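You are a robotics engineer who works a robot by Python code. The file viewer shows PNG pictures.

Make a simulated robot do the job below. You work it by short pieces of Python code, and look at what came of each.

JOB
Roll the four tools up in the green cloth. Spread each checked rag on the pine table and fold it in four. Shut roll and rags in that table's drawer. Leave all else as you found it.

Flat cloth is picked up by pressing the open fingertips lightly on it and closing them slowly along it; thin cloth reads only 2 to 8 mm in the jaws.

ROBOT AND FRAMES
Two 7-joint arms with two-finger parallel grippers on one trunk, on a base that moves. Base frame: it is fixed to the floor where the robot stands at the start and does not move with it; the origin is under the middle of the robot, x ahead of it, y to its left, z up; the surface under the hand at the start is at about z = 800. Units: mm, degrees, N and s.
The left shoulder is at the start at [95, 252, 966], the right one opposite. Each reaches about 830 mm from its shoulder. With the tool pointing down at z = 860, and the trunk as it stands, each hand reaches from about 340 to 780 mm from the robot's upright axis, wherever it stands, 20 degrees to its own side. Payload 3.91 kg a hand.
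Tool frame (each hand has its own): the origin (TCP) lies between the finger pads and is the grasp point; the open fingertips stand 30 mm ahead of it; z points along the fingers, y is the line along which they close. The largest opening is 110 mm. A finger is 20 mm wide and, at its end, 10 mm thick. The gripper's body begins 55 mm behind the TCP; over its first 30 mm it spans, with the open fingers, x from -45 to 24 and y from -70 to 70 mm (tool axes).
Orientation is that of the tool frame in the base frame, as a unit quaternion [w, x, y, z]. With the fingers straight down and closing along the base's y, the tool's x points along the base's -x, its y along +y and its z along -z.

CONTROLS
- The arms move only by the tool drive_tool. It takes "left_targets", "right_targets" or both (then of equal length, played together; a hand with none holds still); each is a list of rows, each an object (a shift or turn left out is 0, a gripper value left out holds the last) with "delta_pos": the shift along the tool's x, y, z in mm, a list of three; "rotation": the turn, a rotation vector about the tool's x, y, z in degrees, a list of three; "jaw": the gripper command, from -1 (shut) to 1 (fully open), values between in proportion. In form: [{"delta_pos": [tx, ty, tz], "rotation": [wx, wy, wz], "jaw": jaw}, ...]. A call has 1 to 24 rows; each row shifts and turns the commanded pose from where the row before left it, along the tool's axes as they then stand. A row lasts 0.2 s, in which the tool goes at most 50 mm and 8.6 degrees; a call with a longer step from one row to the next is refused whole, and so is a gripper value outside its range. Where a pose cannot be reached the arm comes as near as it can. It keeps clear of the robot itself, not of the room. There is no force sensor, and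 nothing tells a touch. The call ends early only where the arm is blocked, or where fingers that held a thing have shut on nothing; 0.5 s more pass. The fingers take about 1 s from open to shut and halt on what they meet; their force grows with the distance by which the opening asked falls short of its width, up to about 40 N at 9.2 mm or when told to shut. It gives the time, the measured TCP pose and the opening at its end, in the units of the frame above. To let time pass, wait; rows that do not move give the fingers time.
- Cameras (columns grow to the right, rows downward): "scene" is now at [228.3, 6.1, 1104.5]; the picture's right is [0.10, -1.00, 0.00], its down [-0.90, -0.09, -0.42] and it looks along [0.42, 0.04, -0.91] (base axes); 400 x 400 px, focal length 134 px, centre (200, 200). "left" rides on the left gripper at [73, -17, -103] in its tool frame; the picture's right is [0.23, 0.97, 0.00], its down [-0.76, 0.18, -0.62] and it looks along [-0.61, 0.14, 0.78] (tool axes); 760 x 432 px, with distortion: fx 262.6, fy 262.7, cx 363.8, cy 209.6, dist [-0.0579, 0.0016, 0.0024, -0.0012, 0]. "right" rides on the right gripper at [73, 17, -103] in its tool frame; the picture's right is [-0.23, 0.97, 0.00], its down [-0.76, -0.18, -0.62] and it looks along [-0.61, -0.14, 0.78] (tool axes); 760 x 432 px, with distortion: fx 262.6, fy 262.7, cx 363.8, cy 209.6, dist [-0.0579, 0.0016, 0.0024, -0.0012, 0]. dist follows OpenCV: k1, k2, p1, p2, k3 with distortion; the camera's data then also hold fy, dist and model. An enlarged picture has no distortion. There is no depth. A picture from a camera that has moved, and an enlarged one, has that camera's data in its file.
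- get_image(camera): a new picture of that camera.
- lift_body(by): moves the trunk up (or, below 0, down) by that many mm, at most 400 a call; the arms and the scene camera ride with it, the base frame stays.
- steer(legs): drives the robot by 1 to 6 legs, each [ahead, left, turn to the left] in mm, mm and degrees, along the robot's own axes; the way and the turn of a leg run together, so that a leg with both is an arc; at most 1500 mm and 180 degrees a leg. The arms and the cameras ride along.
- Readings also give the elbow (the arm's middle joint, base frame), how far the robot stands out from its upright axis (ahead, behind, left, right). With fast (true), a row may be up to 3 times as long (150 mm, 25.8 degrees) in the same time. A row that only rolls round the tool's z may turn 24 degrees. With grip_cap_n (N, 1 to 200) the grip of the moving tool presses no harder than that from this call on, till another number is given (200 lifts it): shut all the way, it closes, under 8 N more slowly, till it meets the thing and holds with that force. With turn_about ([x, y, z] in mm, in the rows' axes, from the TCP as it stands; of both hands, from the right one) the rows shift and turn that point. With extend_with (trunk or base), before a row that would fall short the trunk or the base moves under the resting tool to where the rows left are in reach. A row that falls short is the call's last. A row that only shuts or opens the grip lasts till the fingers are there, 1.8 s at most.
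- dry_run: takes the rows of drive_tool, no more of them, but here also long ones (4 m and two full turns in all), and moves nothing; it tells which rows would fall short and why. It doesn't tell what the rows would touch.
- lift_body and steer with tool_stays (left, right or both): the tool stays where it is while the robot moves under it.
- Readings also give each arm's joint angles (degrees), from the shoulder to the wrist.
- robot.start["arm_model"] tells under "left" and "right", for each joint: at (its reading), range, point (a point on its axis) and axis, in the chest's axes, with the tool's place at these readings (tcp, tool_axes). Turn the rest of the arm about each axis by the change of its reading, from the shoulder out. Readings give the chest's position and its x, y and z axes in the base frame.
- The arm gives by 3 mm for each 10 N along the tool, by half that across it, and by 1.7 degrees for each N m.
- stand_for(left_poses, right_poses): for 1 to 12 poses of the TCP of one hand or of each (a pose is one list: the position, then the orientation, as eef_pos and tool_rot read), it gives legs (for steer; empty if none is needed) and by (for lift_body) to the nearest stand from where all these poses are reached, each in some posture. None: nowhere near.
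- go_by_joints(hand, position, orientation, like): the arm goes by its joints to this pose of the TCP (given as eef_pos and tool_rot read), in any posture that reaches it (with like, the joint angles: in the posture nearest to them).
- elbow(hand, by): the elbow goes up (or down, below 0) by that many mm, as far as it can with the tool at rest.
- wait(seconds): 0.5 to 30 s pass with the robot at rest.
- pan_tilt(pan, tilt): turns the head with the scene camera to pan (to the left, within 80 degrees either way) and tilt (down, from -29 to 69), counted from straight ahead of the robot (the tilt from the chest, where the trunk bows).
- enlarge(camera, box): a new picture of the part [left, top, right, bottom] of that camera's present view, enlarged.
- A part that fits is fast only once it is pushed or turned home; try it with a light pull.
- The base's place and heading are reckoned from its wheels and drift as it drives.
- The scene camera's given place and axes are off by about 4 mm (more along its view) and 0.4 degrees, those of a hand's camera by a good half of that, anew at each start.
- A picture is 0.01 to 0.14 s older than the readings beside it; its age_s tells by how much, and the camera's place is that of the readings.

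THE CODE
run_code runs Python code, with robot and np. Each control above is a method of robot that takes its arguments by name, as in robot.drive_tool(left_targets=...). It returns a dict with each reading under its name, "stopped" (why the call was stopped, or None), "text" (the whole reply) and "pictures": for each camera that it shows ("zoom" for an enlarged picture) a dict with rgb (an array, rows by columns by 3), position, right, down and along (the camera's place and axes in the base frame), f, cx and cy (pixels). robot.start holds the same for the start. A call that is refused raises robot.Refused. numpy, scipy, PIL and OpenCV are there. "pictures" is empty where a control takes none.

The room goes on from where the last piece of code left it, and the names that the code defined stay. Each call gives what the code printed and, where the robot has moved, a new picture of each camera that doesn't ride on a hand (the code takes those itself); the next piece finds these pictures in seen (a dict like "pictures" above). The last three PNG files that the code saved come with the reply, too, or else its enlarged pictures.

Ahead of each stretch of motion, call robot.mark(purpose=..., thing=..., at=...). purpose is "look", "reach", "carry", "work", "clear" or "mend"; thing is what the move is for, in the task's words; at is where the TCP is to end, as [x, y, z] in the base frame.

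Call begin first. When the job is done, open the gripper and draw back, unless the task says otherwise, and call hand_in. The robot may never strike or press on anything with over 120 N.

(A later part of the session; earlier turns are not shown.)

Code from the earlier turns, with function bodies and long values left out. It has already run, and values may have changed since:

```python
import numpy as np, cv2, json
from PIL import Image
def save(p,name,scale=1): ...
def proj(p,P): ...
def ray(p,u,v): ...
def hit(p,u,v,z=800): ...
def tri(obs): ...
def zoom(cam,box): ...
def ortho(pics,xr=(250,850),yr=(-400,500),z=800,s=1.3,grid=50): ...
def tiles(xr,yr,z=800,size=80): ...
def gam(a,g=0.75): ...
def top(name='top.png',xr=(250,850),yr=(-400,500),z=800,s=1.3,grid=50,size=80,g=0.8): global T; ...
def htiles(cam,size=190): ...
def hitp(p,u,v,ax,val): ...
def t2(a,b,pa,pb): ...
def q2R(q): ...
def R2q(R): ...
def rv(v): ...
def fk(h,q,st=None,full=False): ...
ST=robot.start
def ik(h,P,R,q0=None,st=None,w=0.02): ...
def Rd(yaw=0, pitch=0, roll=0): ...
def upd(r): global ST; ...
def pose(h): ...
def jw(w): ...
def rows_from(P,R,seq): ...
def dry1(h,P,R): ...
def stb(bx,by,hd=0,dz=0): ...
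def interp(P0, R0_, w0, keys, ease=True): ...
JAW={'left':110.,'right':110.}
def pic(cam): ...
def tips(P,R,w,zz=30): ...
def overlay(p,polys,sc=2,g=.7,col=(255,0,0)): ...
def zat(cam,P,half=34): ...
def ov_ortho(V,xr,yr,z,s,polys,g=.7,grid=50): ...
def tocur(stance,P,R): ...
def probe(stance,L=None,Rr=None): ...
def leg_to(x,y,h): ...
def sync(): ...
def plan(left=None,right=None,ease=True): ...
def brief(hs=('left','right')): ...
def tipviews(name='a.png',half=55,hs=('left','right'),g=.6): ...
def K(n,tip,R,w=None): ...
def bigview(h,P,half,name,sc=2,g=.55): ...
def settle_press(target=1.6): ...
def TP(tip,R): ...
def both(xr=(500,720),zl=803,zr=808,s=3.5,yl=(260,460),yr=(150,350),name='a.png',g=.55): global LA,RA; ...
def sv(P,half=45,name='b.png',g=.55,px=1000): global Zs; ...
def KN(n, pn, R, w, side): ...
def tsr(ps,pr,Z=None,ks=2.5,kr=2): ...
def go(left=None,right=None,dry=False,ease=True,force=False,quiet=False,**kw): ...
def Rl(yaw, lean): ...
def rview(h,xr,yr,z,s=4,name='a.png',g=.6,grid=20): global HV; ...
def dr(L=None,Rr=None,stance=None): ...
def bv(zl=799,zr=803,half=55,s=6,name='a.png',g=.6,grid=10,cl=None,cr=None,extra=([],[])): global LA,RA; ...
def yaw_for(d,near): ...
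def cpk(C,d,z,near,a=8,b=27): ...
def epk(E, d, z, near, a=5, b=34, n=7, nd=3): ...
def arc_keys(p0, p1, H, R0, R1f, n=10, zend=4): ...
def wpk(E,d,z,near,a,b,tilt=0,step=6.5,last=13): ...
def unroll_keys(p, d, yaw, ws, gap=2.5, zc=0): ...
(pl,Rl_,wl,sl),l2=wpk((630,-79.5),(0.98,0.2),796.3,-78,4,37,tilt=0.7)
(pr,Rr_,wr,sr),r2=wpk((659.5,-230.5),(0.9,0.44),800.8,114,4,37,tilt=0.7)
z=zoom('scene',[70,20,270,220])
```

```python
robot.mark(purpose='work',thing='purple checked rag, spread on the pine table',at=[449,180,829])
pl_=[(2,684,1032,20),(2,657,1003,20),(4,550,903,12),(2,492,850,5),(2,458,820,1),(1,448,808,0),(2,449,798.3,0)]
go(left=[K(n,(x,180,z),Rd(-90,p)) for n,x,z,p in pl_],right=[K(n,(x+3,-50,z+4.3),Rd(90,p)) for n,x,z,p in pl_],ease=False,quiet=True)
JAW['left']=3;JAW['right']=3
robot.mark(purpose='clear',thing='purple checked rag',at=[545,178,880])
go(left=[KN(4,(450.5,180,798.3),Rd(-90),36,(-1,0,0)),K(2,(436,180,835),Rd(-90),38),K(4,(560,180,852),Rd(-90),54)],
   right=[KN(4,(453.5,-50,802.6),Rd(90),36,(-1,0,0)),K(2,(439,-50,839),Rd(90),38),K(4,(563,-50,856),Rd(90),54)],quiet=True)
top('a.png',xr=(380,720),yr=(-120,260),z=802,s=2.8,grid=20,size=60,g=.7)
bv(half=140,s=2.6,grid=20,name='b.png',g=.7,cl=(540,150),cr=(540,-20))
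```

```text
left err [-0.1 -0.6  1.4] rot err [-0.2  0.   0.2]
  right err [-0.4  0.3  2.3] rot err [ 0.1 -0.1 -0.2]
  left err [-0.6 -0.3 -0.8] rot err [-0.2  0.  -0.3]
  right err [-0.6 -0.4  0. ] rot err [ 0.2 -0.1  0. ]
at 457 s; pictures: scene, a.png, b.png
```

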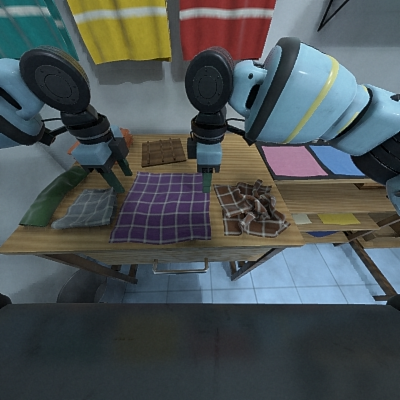

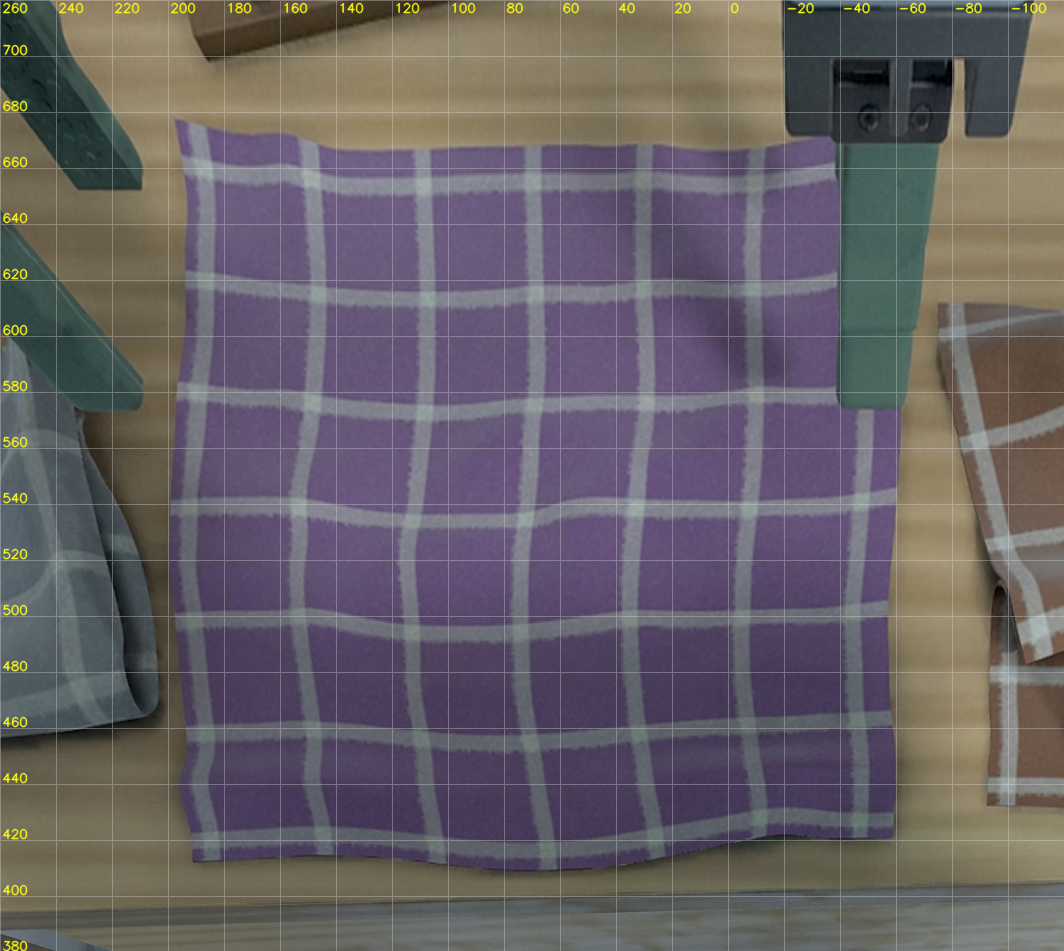

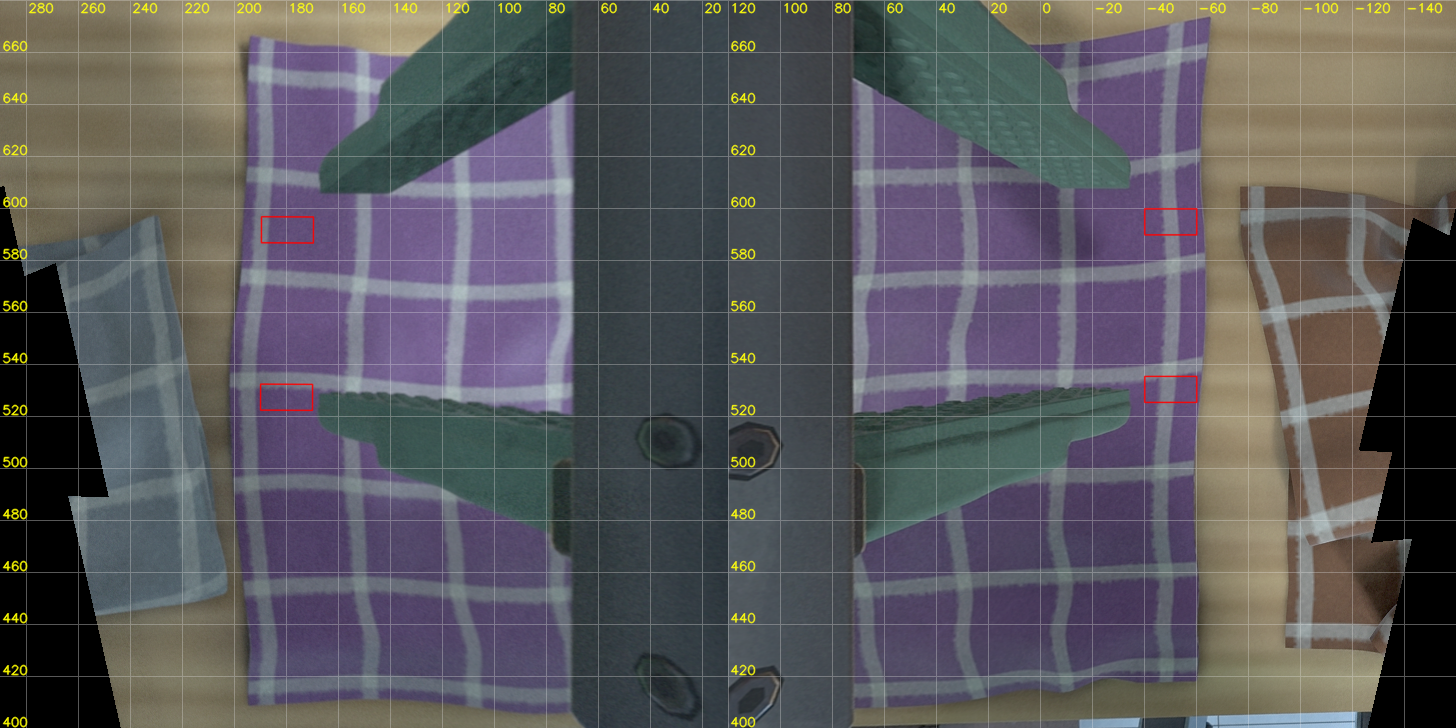

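```python
def spk(c,R,w,step=6.2,last=13):
    n=int((w-last)/step); ws=list(np.linspace(w,last,n+1))[1:]; c=np.array(c,float)
    return [K(1,c+[0,0,.01*(i+1)],R,x) for i,x in enumerate(ws)]+[K(1,c+[0,0,.3],R,0),K(1,c+[0,0,.8],R,0),K(1,c+[0,0,1.5],R,0)]
robot.mark(purpose='reach',thing='purple checked rag, midline',at=[537,186,828])
cl=(537.5,186.5,796.5);cr=(543.5,-46,801.2)
go(left=[K(4,cl,Rd(-90),52)],right=[K(4,cr,Rd(90),52)],quiet=True)
go(left=spk(cl,Rd(-90),52),right=spk(cr,Rd(90),52),ease=False,grip_cap_n=18)
tipviews('b.png',110)
top('a.png',xr=(380,720),yr=(-120,260),z=802,s=2.6,grid=20,size=60,g=.7)
```

```text
left err [ 0.4 -0.5  2.4] rot err [-0.2  0.2 -0.3]
  right err [-0.7 -1.2  2.6] rot err [ 0.2 -0.4 -0.1]
  left err [-0.3 -0.9  0.9] rot err [-0.2 -0.1 -0.2]
  right err [-0.5 -0.2  1.2] rot err [0.2 0.  0.2]
  left [537.2 185.6 828.9] z-ax [0.0, -0.0, -1.0] y-ax [1.0, -0.0, 0.0] open 2.7 q [139, 49, -94, 115, 98, -90, -25] elb [382, 453, 1011]
  right [543.  -46.2 833.9] z-ax [-0.0, 0.0, -1.0] y-ax [-1.0, -0.0, -0.0] open 2.7 q [133, 16, -86, 98, 96, -94, -8] elb [473, -346, 999]
  t 462.5 base [54.1, -27.9, -0.3] chest [130.4, -32.4, 979.2]
at 463 s; pictures: scene, b.png, a.png
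```

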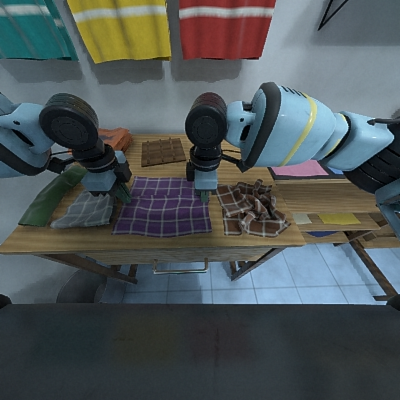

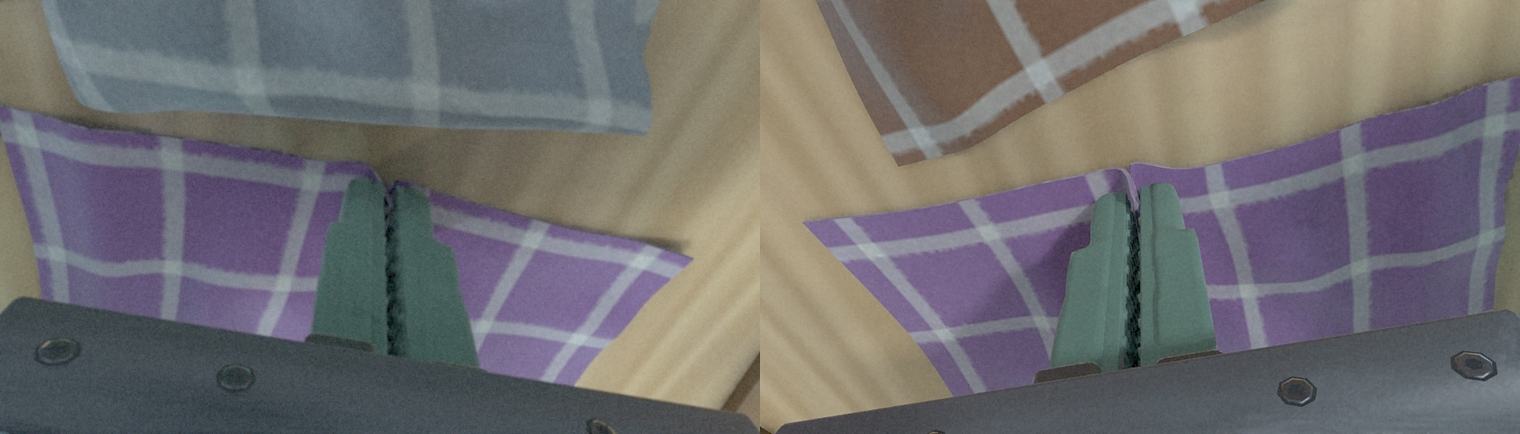

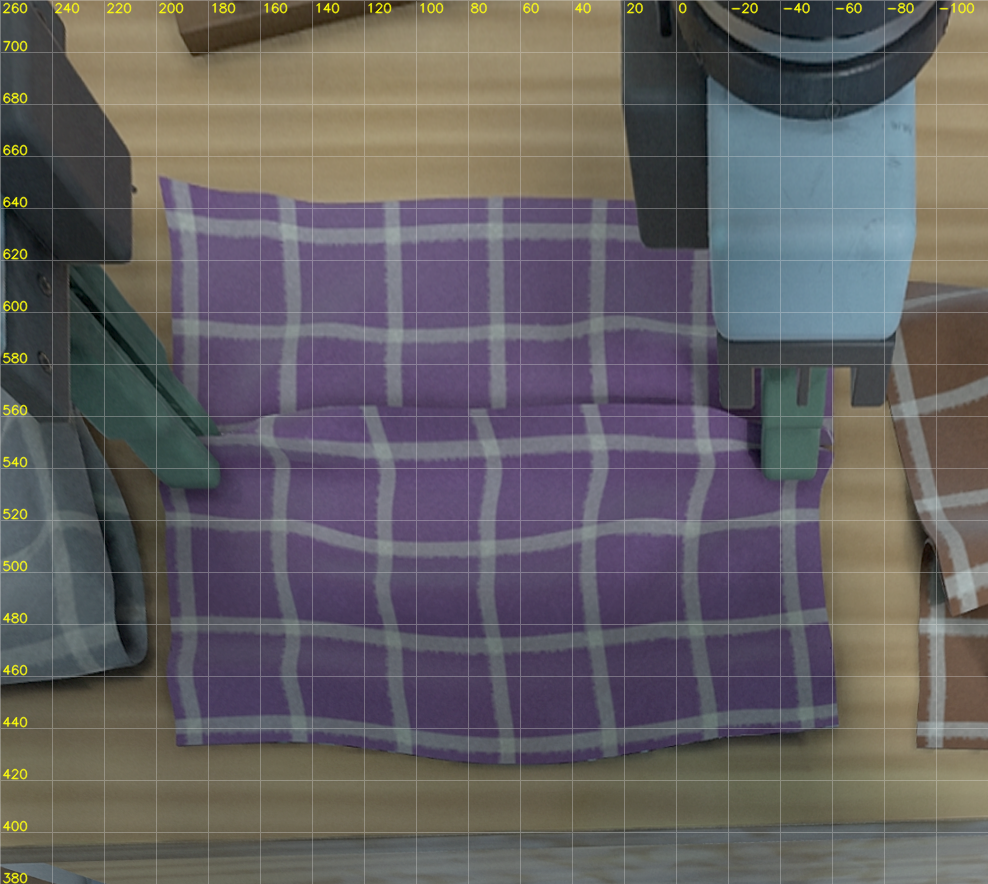

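```python
robot.mark(purpose='work',thing='purple checked rag, first fold',at=[452,185,836])
up=[(3,550,860,0),(3,600,915,0),(2,632,926,0)]
go(left=[K(n,(x,185,z),Rd(-90,p)) for n,x,z,p in up],right=[K(n,(x+5,-45,z+4.3),Rd(90,p)) for n,x,z,p in up],quiet=True)
tipviews('b.png',130)
dn=[(1,618,914,0),(2,570,885,3),(2,510,846,7),(2,472,816,11),(2,458,804.5,13)]
go(left=[K(n,(x,185,z),Rd(-90,p)) for n,x,z,p in dn],right=[K(n,(x+5,-45,z+4.3),Rd(90,p)) for n,x,z,p in dn],ease=False,quiet=True)
tipviews('c.png',130)
top('a.png',xr=(380,640),yr=(-120,260),z=804,s=2.8,grid=20,size=60,g=.7)
```

```text
left err [ 0.3 -1.2 -0.2] rot err [ 0.2  0.  -0.1]
  right err [-0.3 -0.5  0.1] rot err [0.2 0.  0.3]
  left err [ 0.5 -0.5 -0. ] rot err [-0.1  0.2 -0.1]
  right err [ 0.  -0.2 -0.1] rot err [0.2 0.3 0.1]
at 468 s; pictures: scene, b.png, c.png, a.png
```

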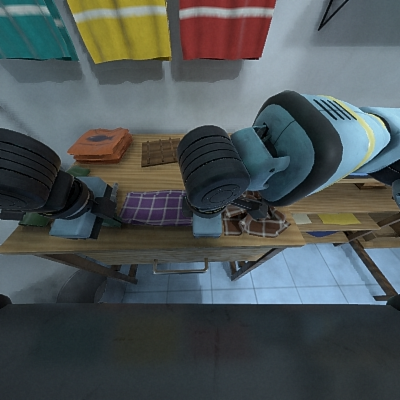

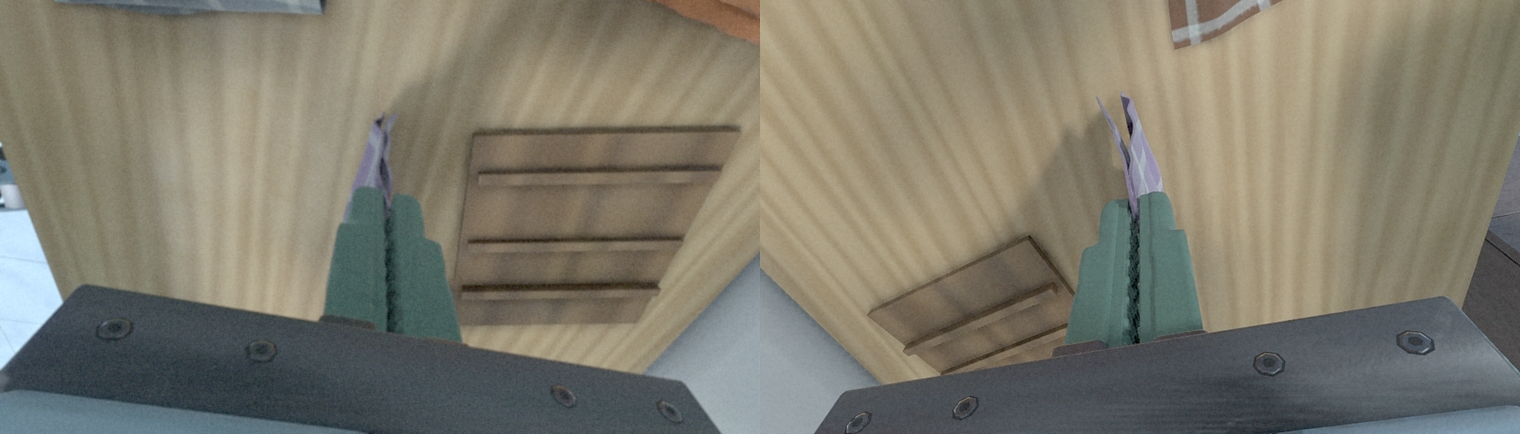

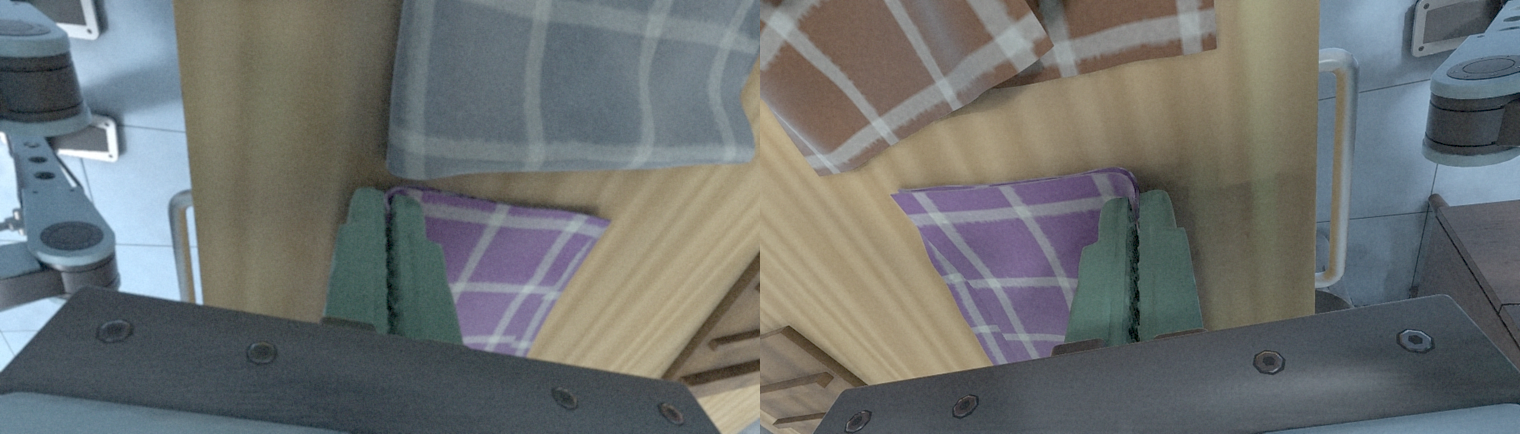

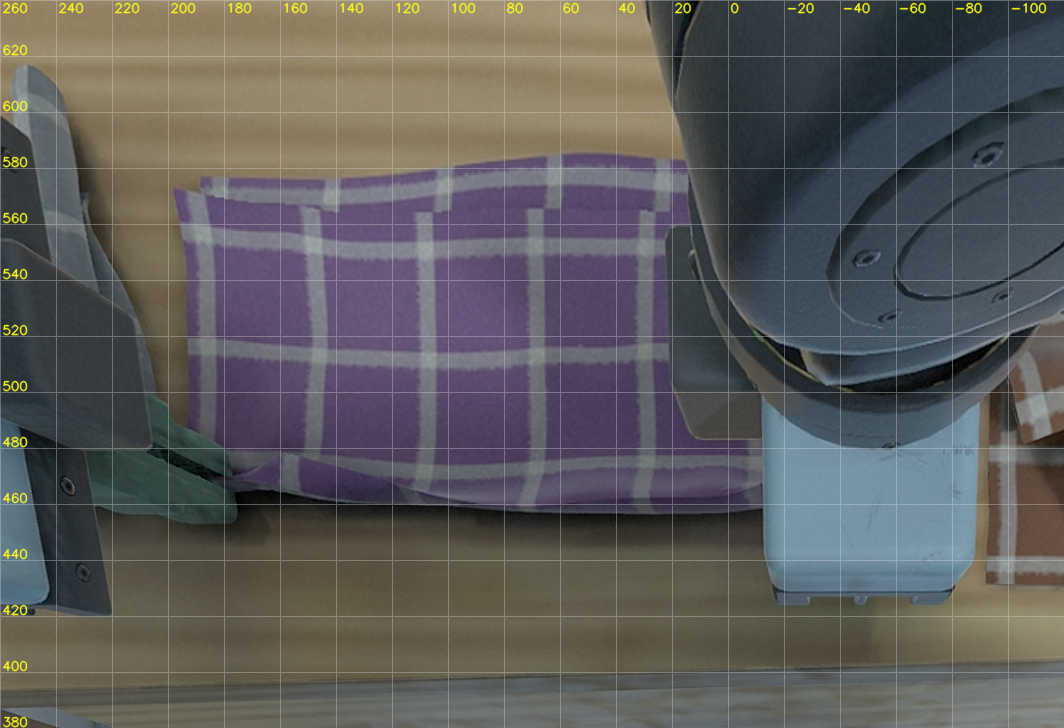

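```python
JAW['left']=2.7;JAW['right']=2.7
robot.mark(purpose='reach',thing='purple checked rag, middle of the strip',at=[505,70,828])
go(left=[KN(2,(459,185,805.5),Rd(-90,11),28,(-1,0,0)),K(2,(434,185,826),Rd(-90,3),32),K(2,(445,175,860),Rd(-80),40),K(9,(505,72,845),Rd(0),84)],
   right=[KN(2,(464,-45,809.8),Rd(90,11),28,(-1,0,0)),K(2,(439,-45,830),Rd(90,3),32),K(2,(445,-60,875),Rd(90),34),K(9,(500,-250,885),Rd(100),36)],quiet=True)
top('a.png',xr=(380,640),yr=(-120,260),z=804,s=2.8,grid=20,size=60,g=.7)
rview('left',(410,610),(-80,220),802,s=3.6,name='b.png',g=.7)
```

```text
stretched 1.15 rows 16
  left err [ 0.3 -0.1 -0.2] rot err [ 0.1  0.3 -0. ]
  right err [ 0.6 -0.4  0.4] rot err [ 0.1  0.1 -0.3]
at 472 s; pictures: scene, a.png, b.png
```

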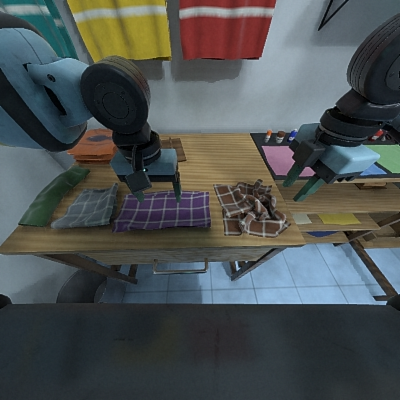

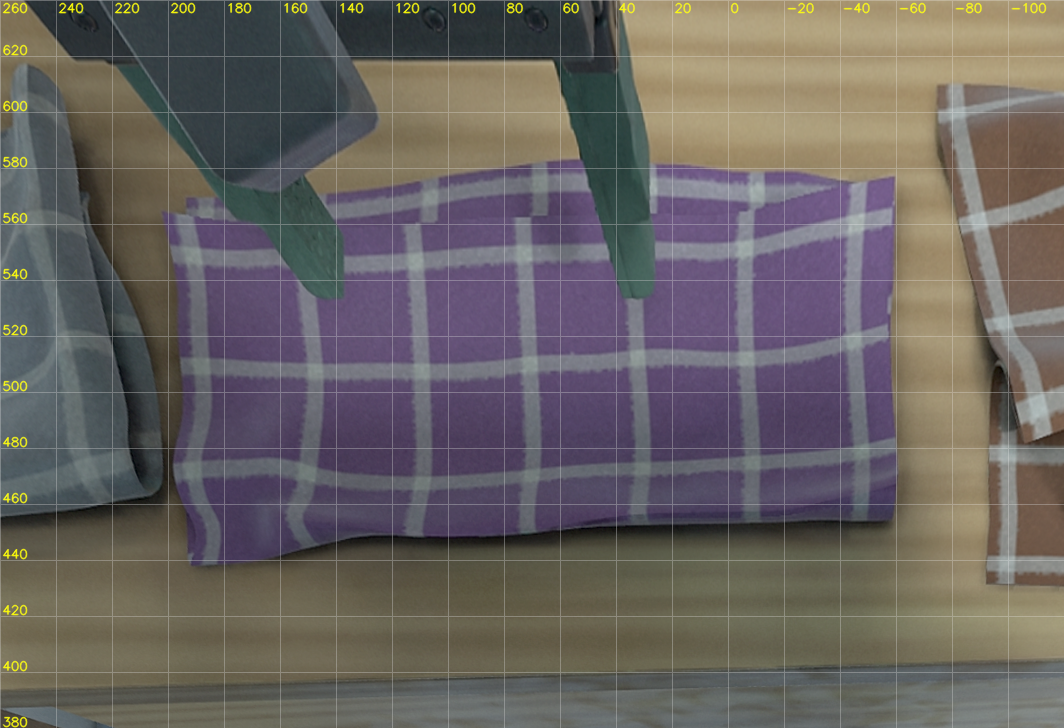

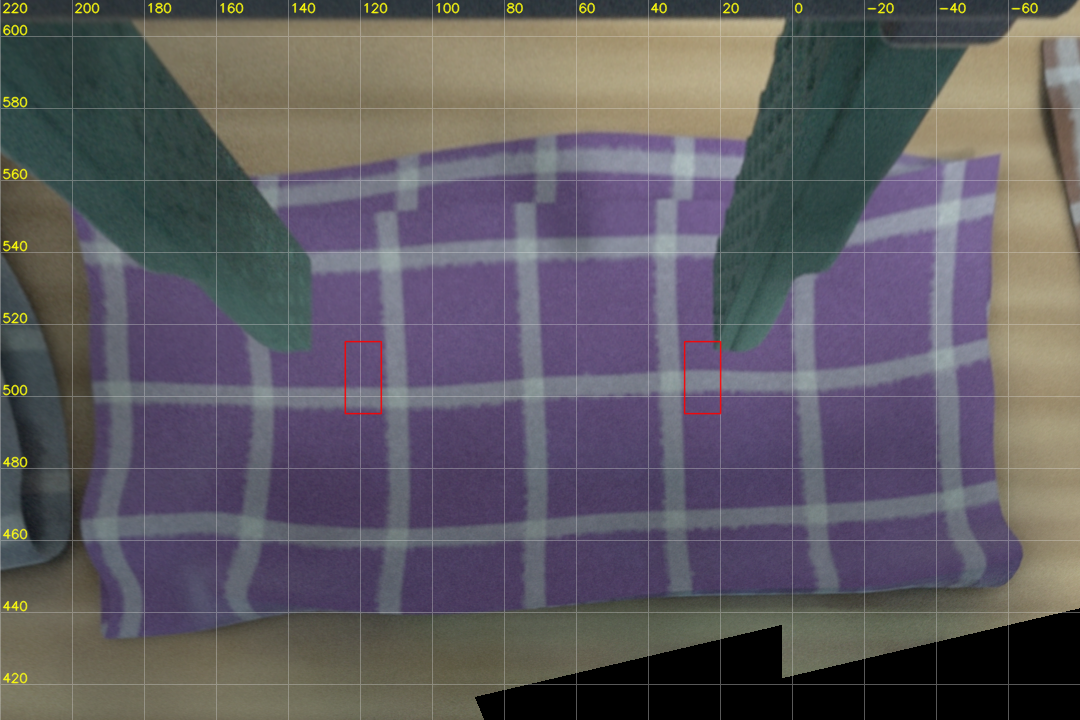

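```python
c=(506,69,796.3); R6=Rd(2.5)
go(left=[K(4,c,R6,84)],quiet=True)
go(left=spk(c,R6,84),ease=False,grip_cap_n=20)
tipviews('b.png',130,hs=('left',))
top('a.png',xr=(400,640),yr=(-80,220),z=804,s=3.4,grid=20,size=50,g=.7)
```

```text
left err [0.1 0.  2.9] rot err [ 0.2  0.1 -0.3]
  left err [-0.2 -0.5  1.5] rot err [-0.2 -0.2 -0.3]
  left [505.8  68.5 829.3] z-ax [0.0, -0.0, -1.0] y-ax [-0.04, 1.0, -0.0] open 3.7 q [147, 31, -102, 116, 104, -81, 84] elb [433, 366, 1059]
  t 479.0 base [54.1, -27.9, -0.3] chest [130.6, -31.9, 979.2]
at 479 s; pictures: scene, b.png, a.png
```

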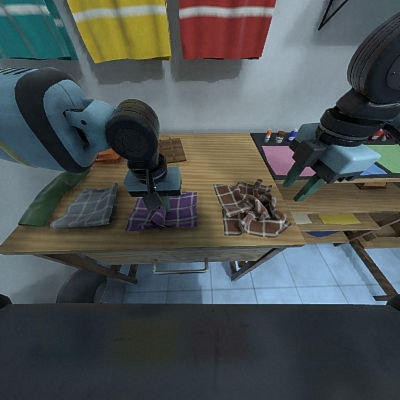

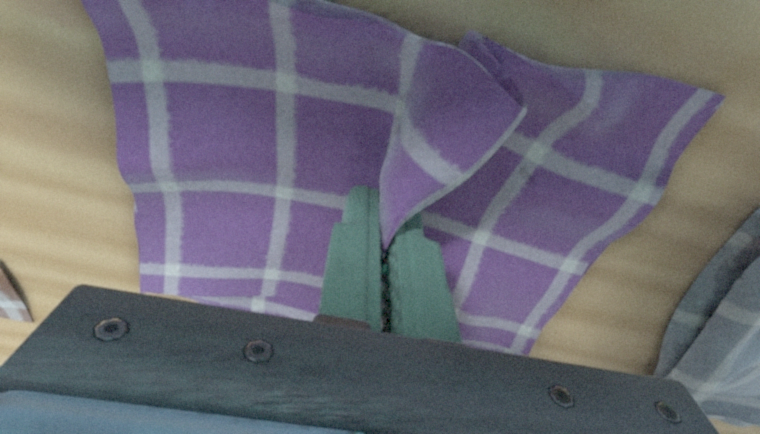

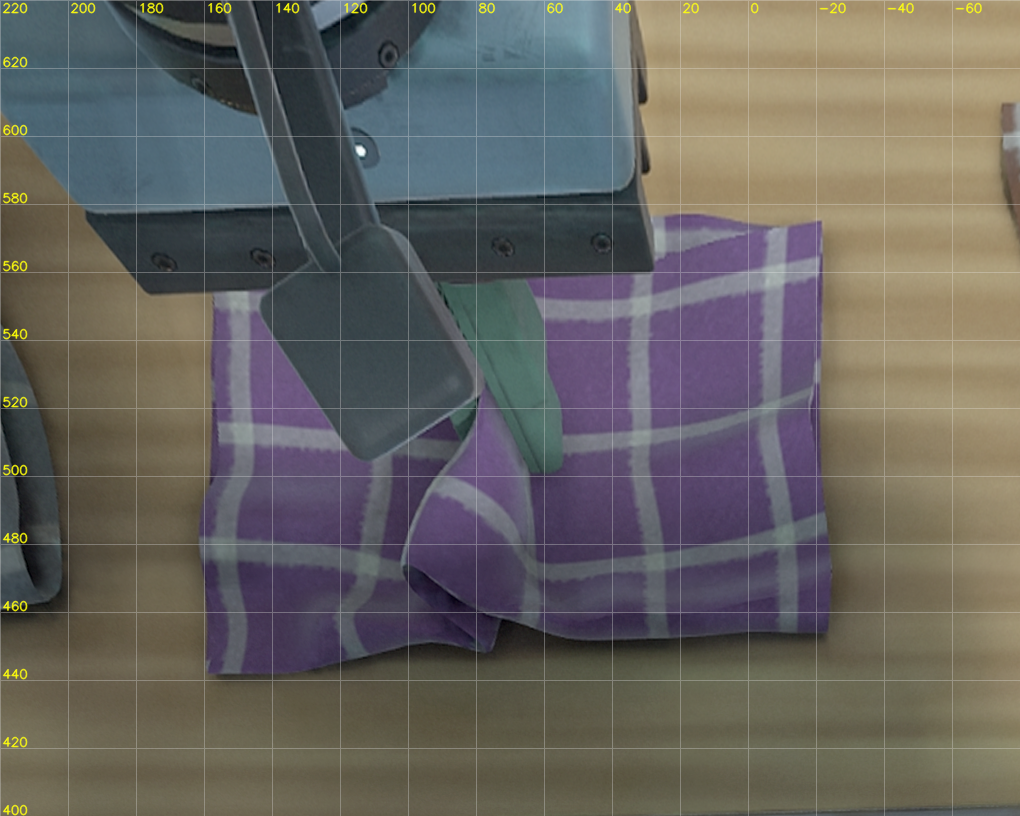

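```python
robot.mark(purpose='work',thing='purple checked rag, second fold',at=[470,126,836])
go(left=[K(3,(510,72,862),Rd(0)),K(3,(535,85,912),Rd(-20)),K(8,(630,126,918),Rd(-88))],quiet=True)
print(ST['left_opening'])
sv((630,126,880),36,'b.png',g=.7,px=900)
tipviews('a.png',130,hs=('left',))
print(dr([((560,126,870),Rd(-90,10)),((480,126,806),Rd(-90,28))]))
```

```text
left err [ 0.2 -0.4 -0.7] rot err [ 0.2 -0.2 -0.1]
3.7
left hand would fall short: row 2 (row 2: joint 4 at its end (1 is at the shoulder); short by 5.0 mm and 1.0 degrees; the last pose is in reach with the trunk moved by 50.0 mm; with extend_with the robot looks for a place from which the rows are in reach)
at 484 s; pictures: scene, b.png, a.png
```

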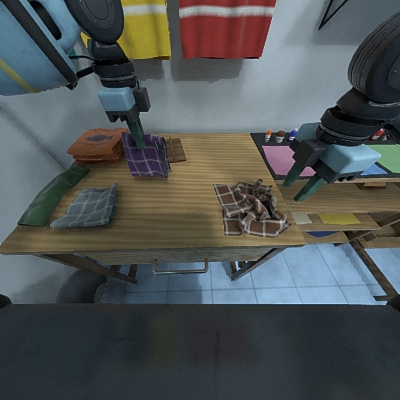

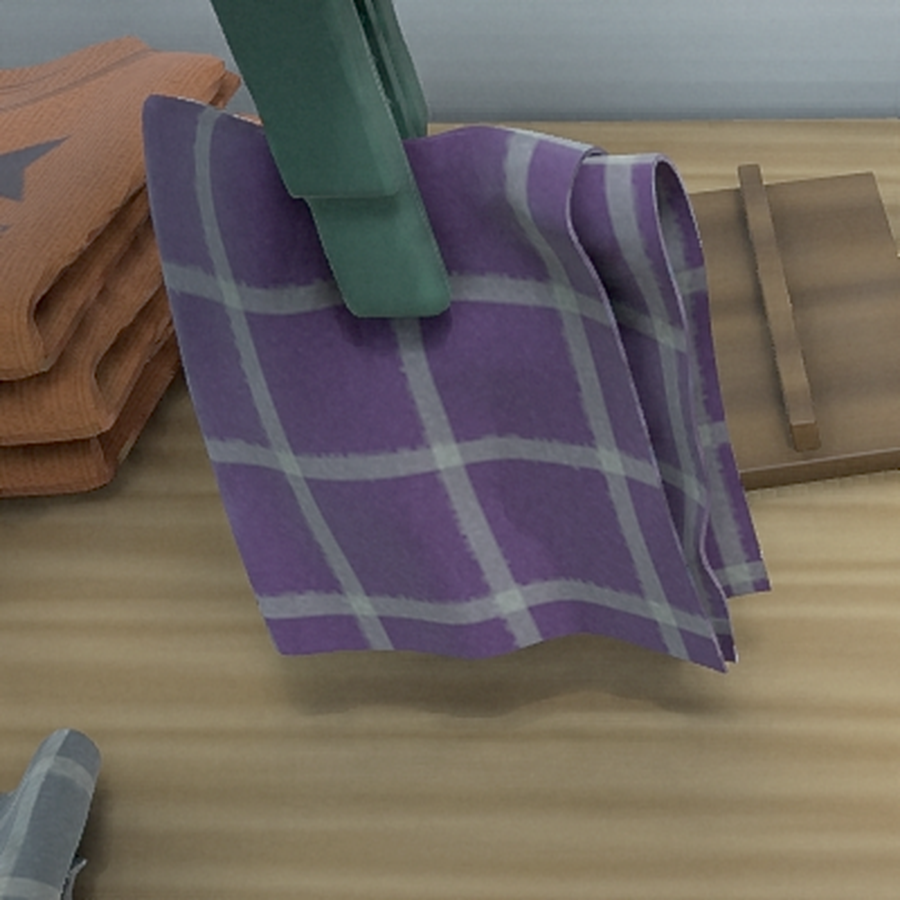

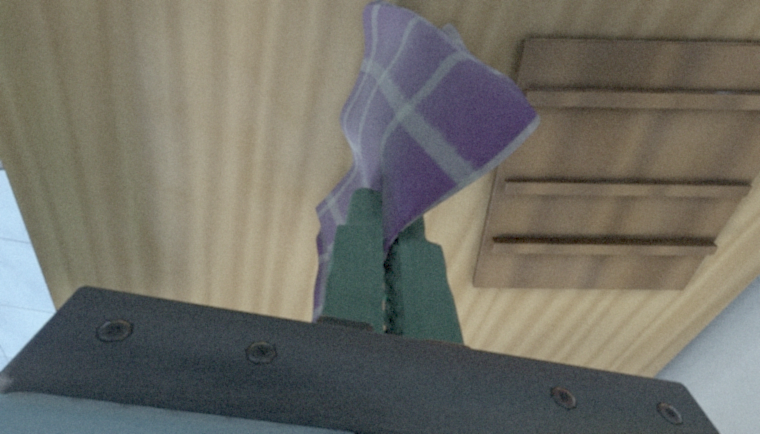

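```python
go(left=[K(5,(455,126,912),Rd(-90))],quiet=True)
dn=[(1,468,896,-3),(2,512,868,-12),(2,560,833,-22),(2,590,808,-32)]
go(left=[K(n,(x,126,z),Rd(-90,p)) for n,x,z,p in dn],ease=False,quiet=True)
tipviews('a.png',130,hs=('left',))
JAW['left']=3.7
robot.mark(purpose='clear',thing='purple checked rag',at=[560,20,910])
go(left=[KN(2,(589,126,809),Rd(-90,-30),24,(-1,0,0)),K(3,(640,126,832),Rd(-90,-22),26),K(4,(630,90,885),Rd(-90),34)],quiet=True)
top('b.png',xr=(440,700),yr=(0,260),z=806,s=4,grid=20,size=40,g=.7)
```

```text
stretched 1.15 rows 6
  left err [-0.7 -0.2 -0.2] rot err [ 0.  -0.2 -0.2]
  left err [ 0.  -1.   0.3] rot err [-0.  0. -0.]
  left err [ 0.2 -1.2 -0.5] rot err [ 0.1  0.1 -0. ]
at 490 s; pictures: scene, a.png, b.png
```

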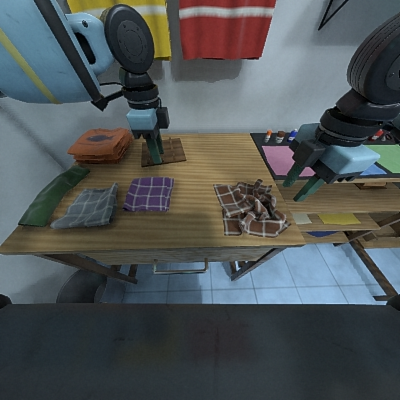

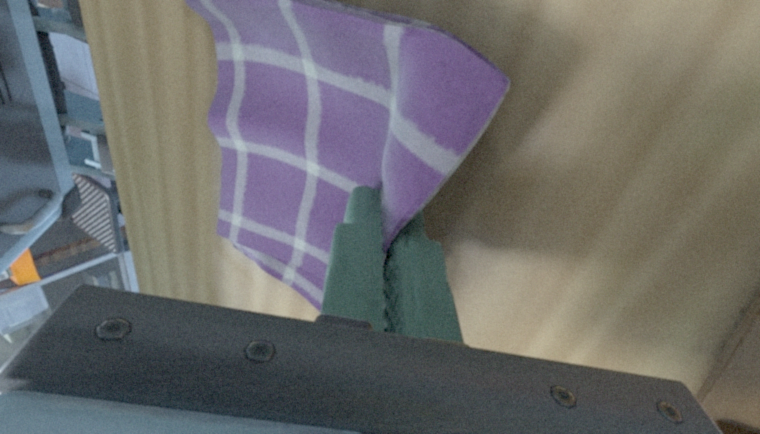

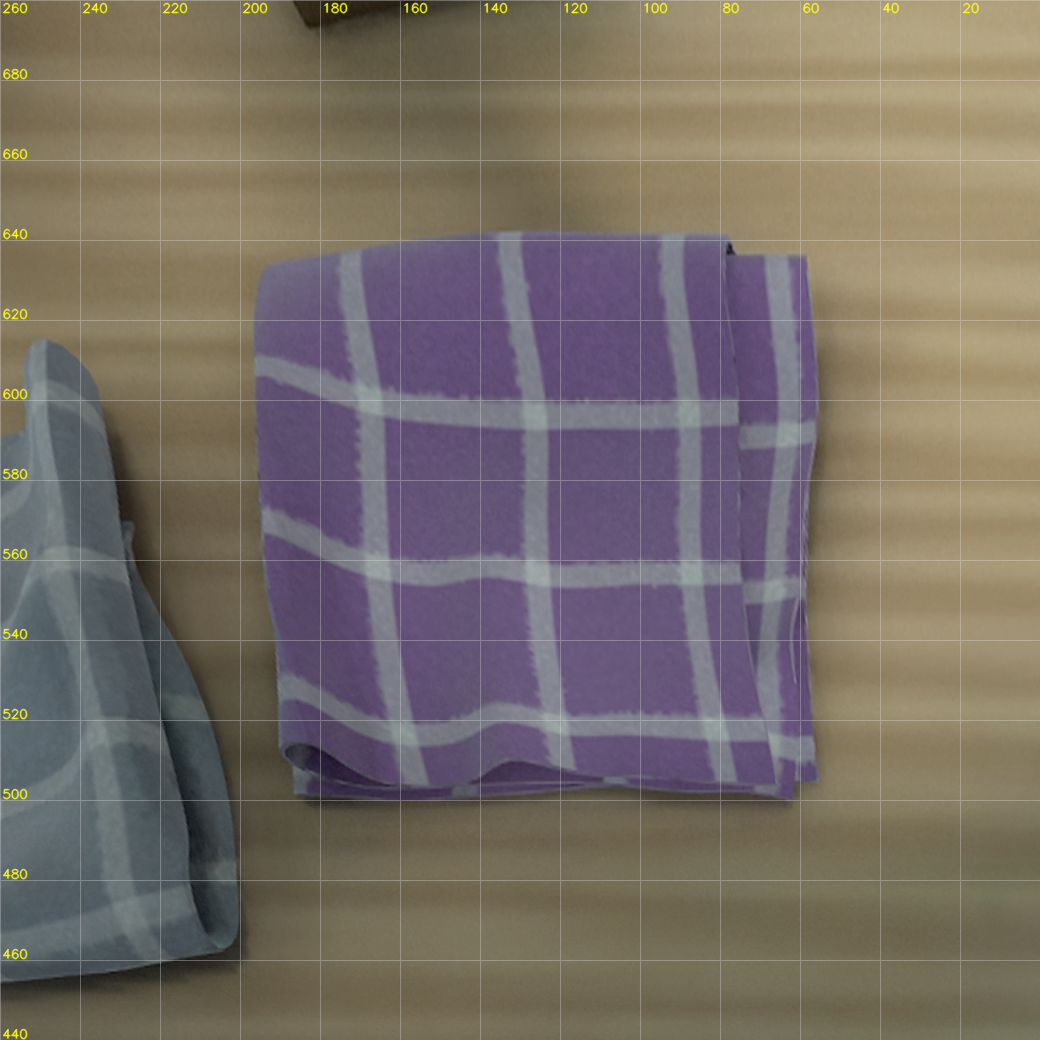

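```python
top('a.png',xr=(400,660),yr=(-310,-50),z=803,s=4,grid=20,size=36,g=.7)
rview('right',(400,640),(-320,-160),804,s=4.4,name='b.png',g=.7)
```

```text
at 490 s; pictures: a.png, b.png
```

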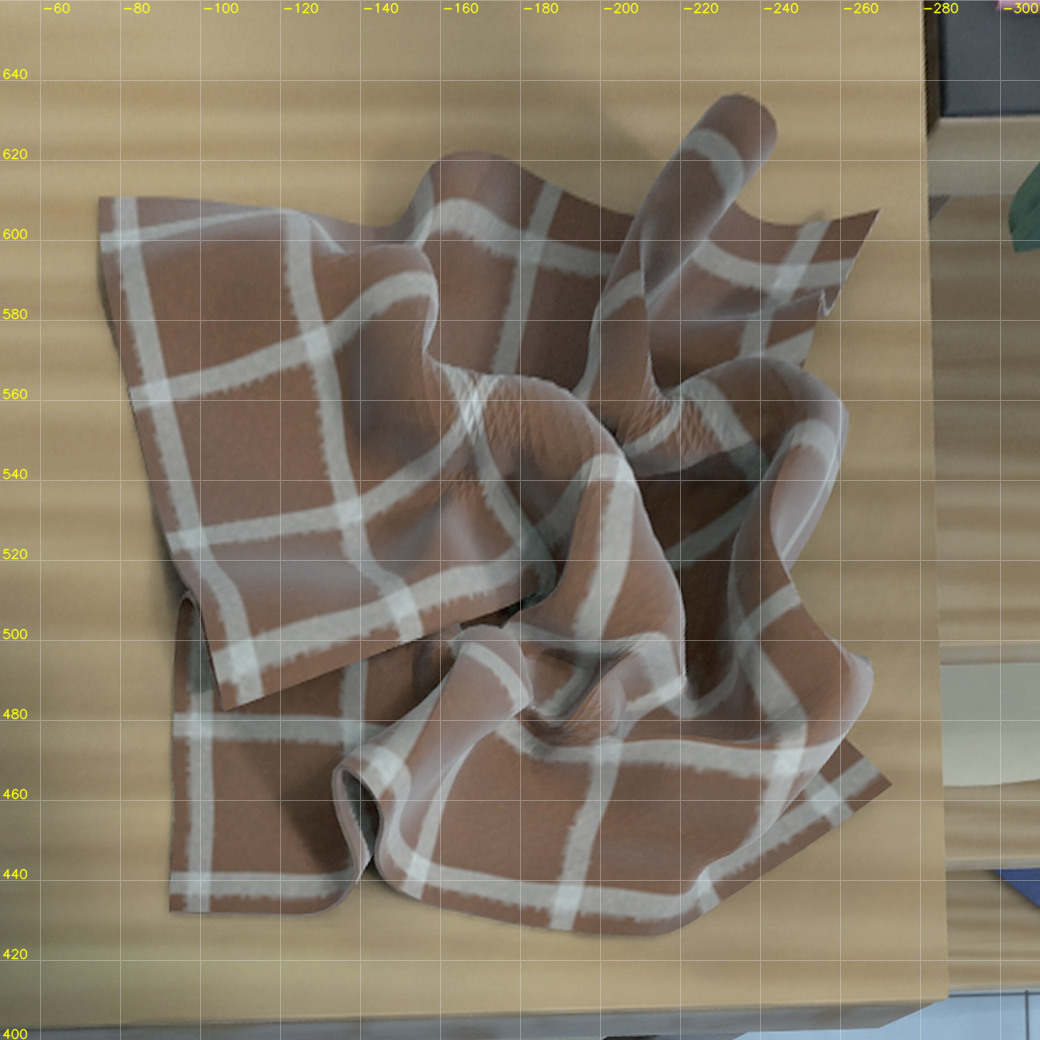

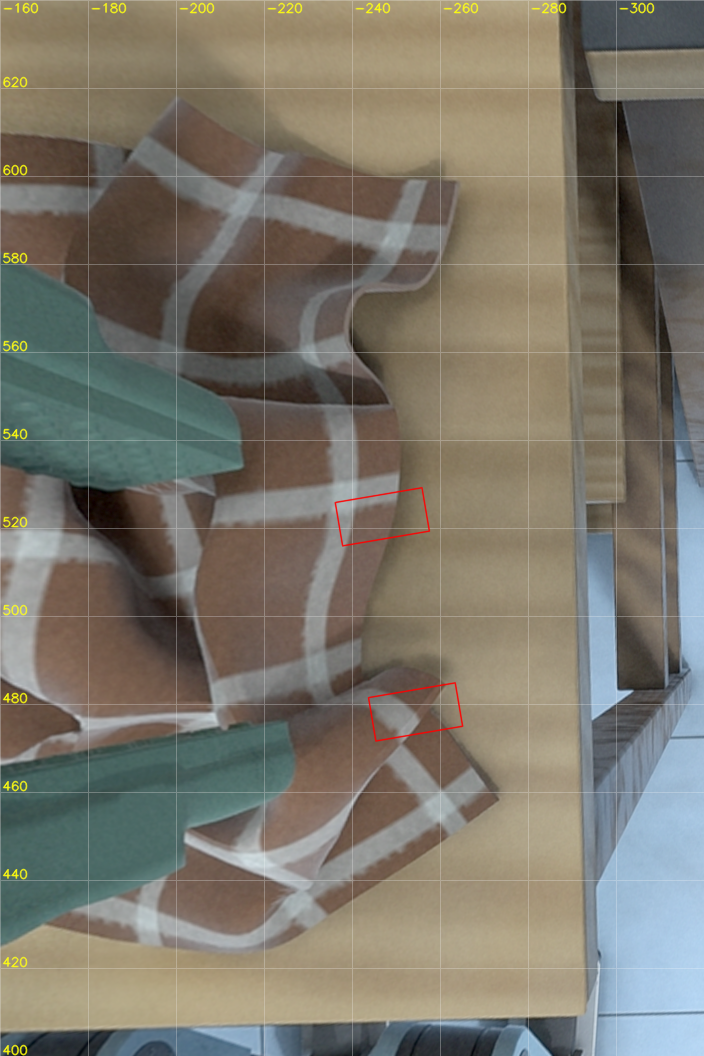

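```python
robot.mark(purpose='reach',thing='brown checked rag, near corners',at=[462,-103,828])
go(left=[K(5,(490,-60,880),Rd(-90),32),K(3,(444,-101,838),Rd(-90),32)],right=[K(5,(475,-255,875),Rd(117),34),K(3,(466,-254,842),Rd(123.5),34)],quiet=True)
bv(half=55,s=6,grid=20,name='a.png',g=.7,cl=(460,-100),cr=(470,-250))
```

```text
stretched 1.15 rows 9
  left err [-0.5  0.3  0.2] rot err [0.1 0.1 0. ]
  right err [ 0.1  0.  -0.5] rot err [-0.2 -0.1  0. ]
at 492 s; pictures: scene, a.png
```

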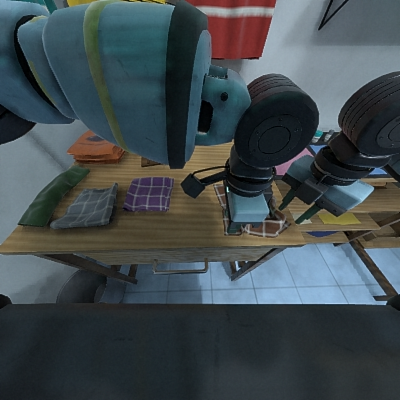

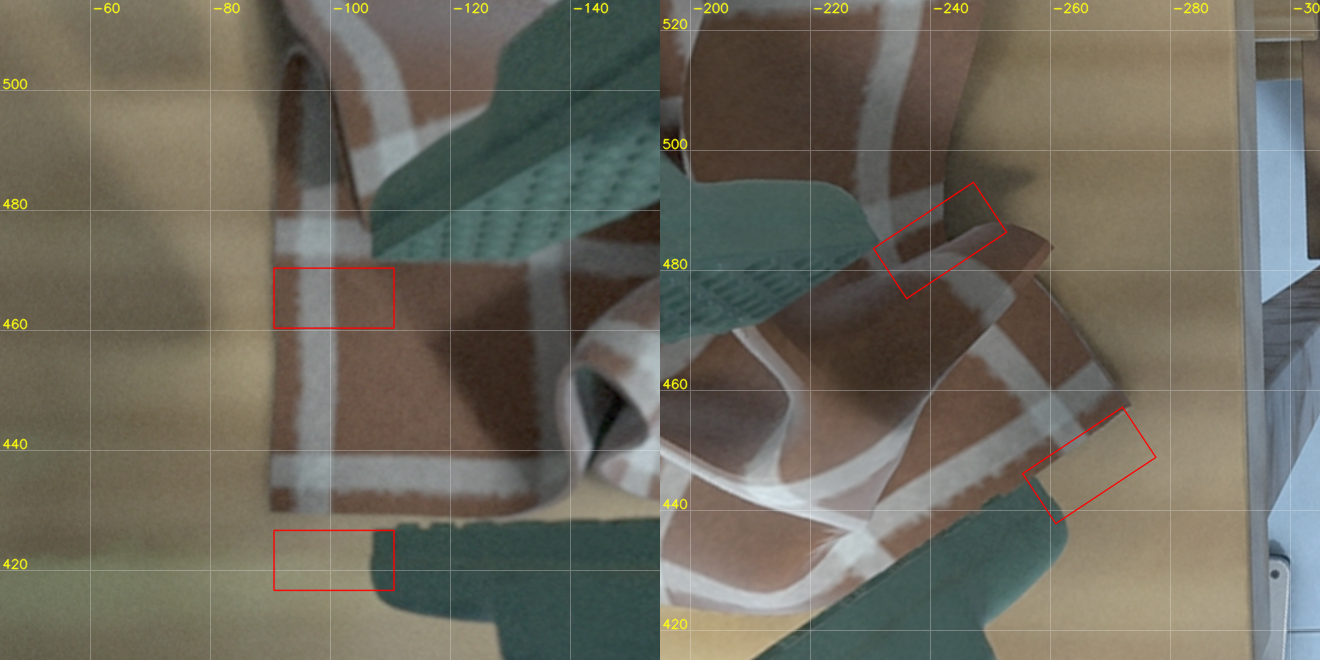

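```python
(pl,Rl_,wl,sl),l2=wpk((429.5,-102),(1,0),796.5,-90,3,35,tilt=0.7)
(pr,Rr_,wr,sr),r2=wpk((451,-263.5),(0.83,0.55),801.0,123,4,37,tilt=0.7)
go(left=[KN(3,pl,Rl_,wl,sl)],right=[KN(3,pr,Rr_,wr,sr)],quiet=True)
go(left=l2,right=r2,ease=False,grip_cap_n=20)
tipviews('a.png',60)
```

```text
left err [-0.9 -0.9  3.2] rot err [-0.1 -0.1  0.1]
  right err [ 0.1 -0.4  2.4] rot err [ 0.3 -0.7  0. ]
  left err [-0.6 -0.5  1.8] rot err [-0.1 -0.5 -0.4]
  right err [0.6 0.1 1.1] rot err [ 0.3 -0.3  0. ]
  left [ 462.8 -102.5  829.8] z-ax [-0.0, -0.0, -1.0] y-ax [1.0, -0.01, -0.0] open 0.0 q [147, 2, -100, 100, 108, -78, 5] elb [462, 201, 1075]
  right [ 481.5 -243.6  833.6] z-ax [-0.01, -0.0, -1.0] y-ax [-0.83, -0.55, 0.01] open 3.7 q [128, 52, -80, 126, 97, -99, -49] elb [375, -528, 974]
  t 494.4 base [54.2, -27.9, -0.3] chest [130.4, -31.8, 979.5]
at 495 s; pictures: scene, a.png
```

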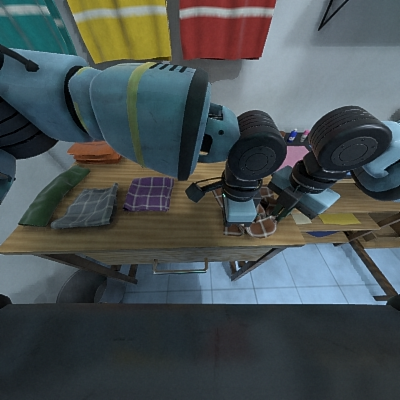

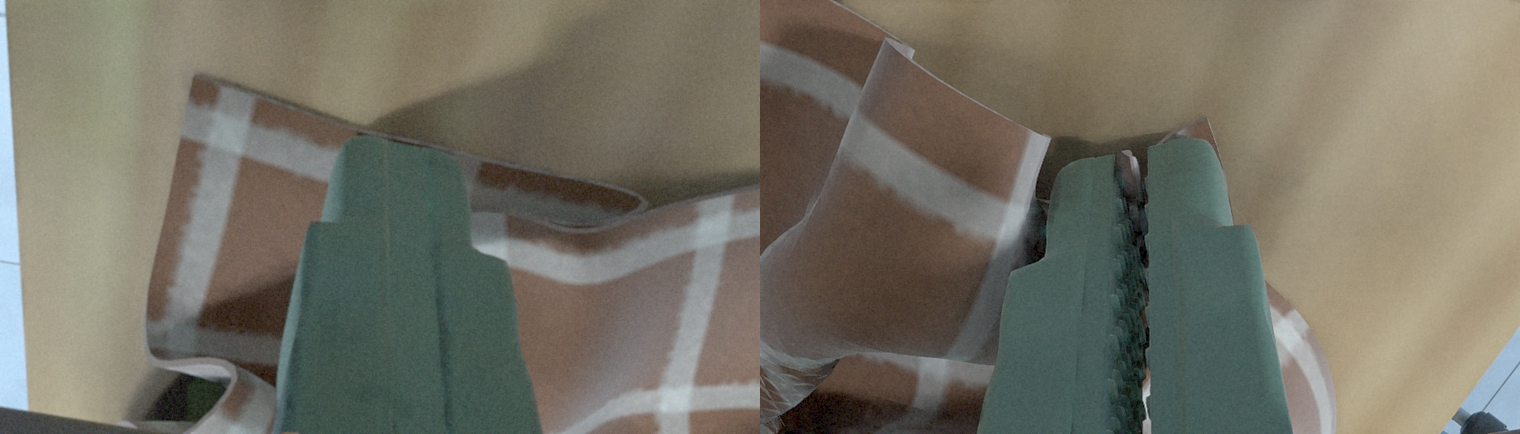

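```python
robot.mark(purpose='mend',thing='brown checked rag, left corner',at=[464,-103,828])
(pl,Rl_,wl,sl),l2=wpk((429.5,-103),(1,0),796.2,-90,4,37,tilt=0.0)
go(left=[KN(1,(462,-102,812),Rl_,0,sl),KN(2,(453,-103,812),Rl_,26,sl),KN(1,(453,-103,802.5),Rl_,26,sl),KN(2,(466.5,-103,802),Rl_,33,sl),KN(2,pl,Rl_,wl,sl)],quiet=True)
tipviews('b.png',60,hs=('left',))
go(left=l2,ease=False,grip_cap_n=20)
tipviews('a.png',60,hs=('left',))
```

```text
left err [-0.4 -0.2  3.4] rot err [ 0.  -0.2 -0.2]
  left err [ 0.2 -0.4  2.1] rot err [-0.2 -0.1 -0.2]
  left [ 465.2 -103.4  829.8] z-ax [0.0, -0.0, -1.0] y-ax [1.0, -0.0, 0.0] open 2.4 q [147, 2, -100, 100, 108, -78, 5] elb [463, 201, 1075]
  t 497.8 base [54.1, -27.9, -0.3] chest [130.3, -31.9, 979.3]
at 498 s; pictures: scene, b.png, a.png
```

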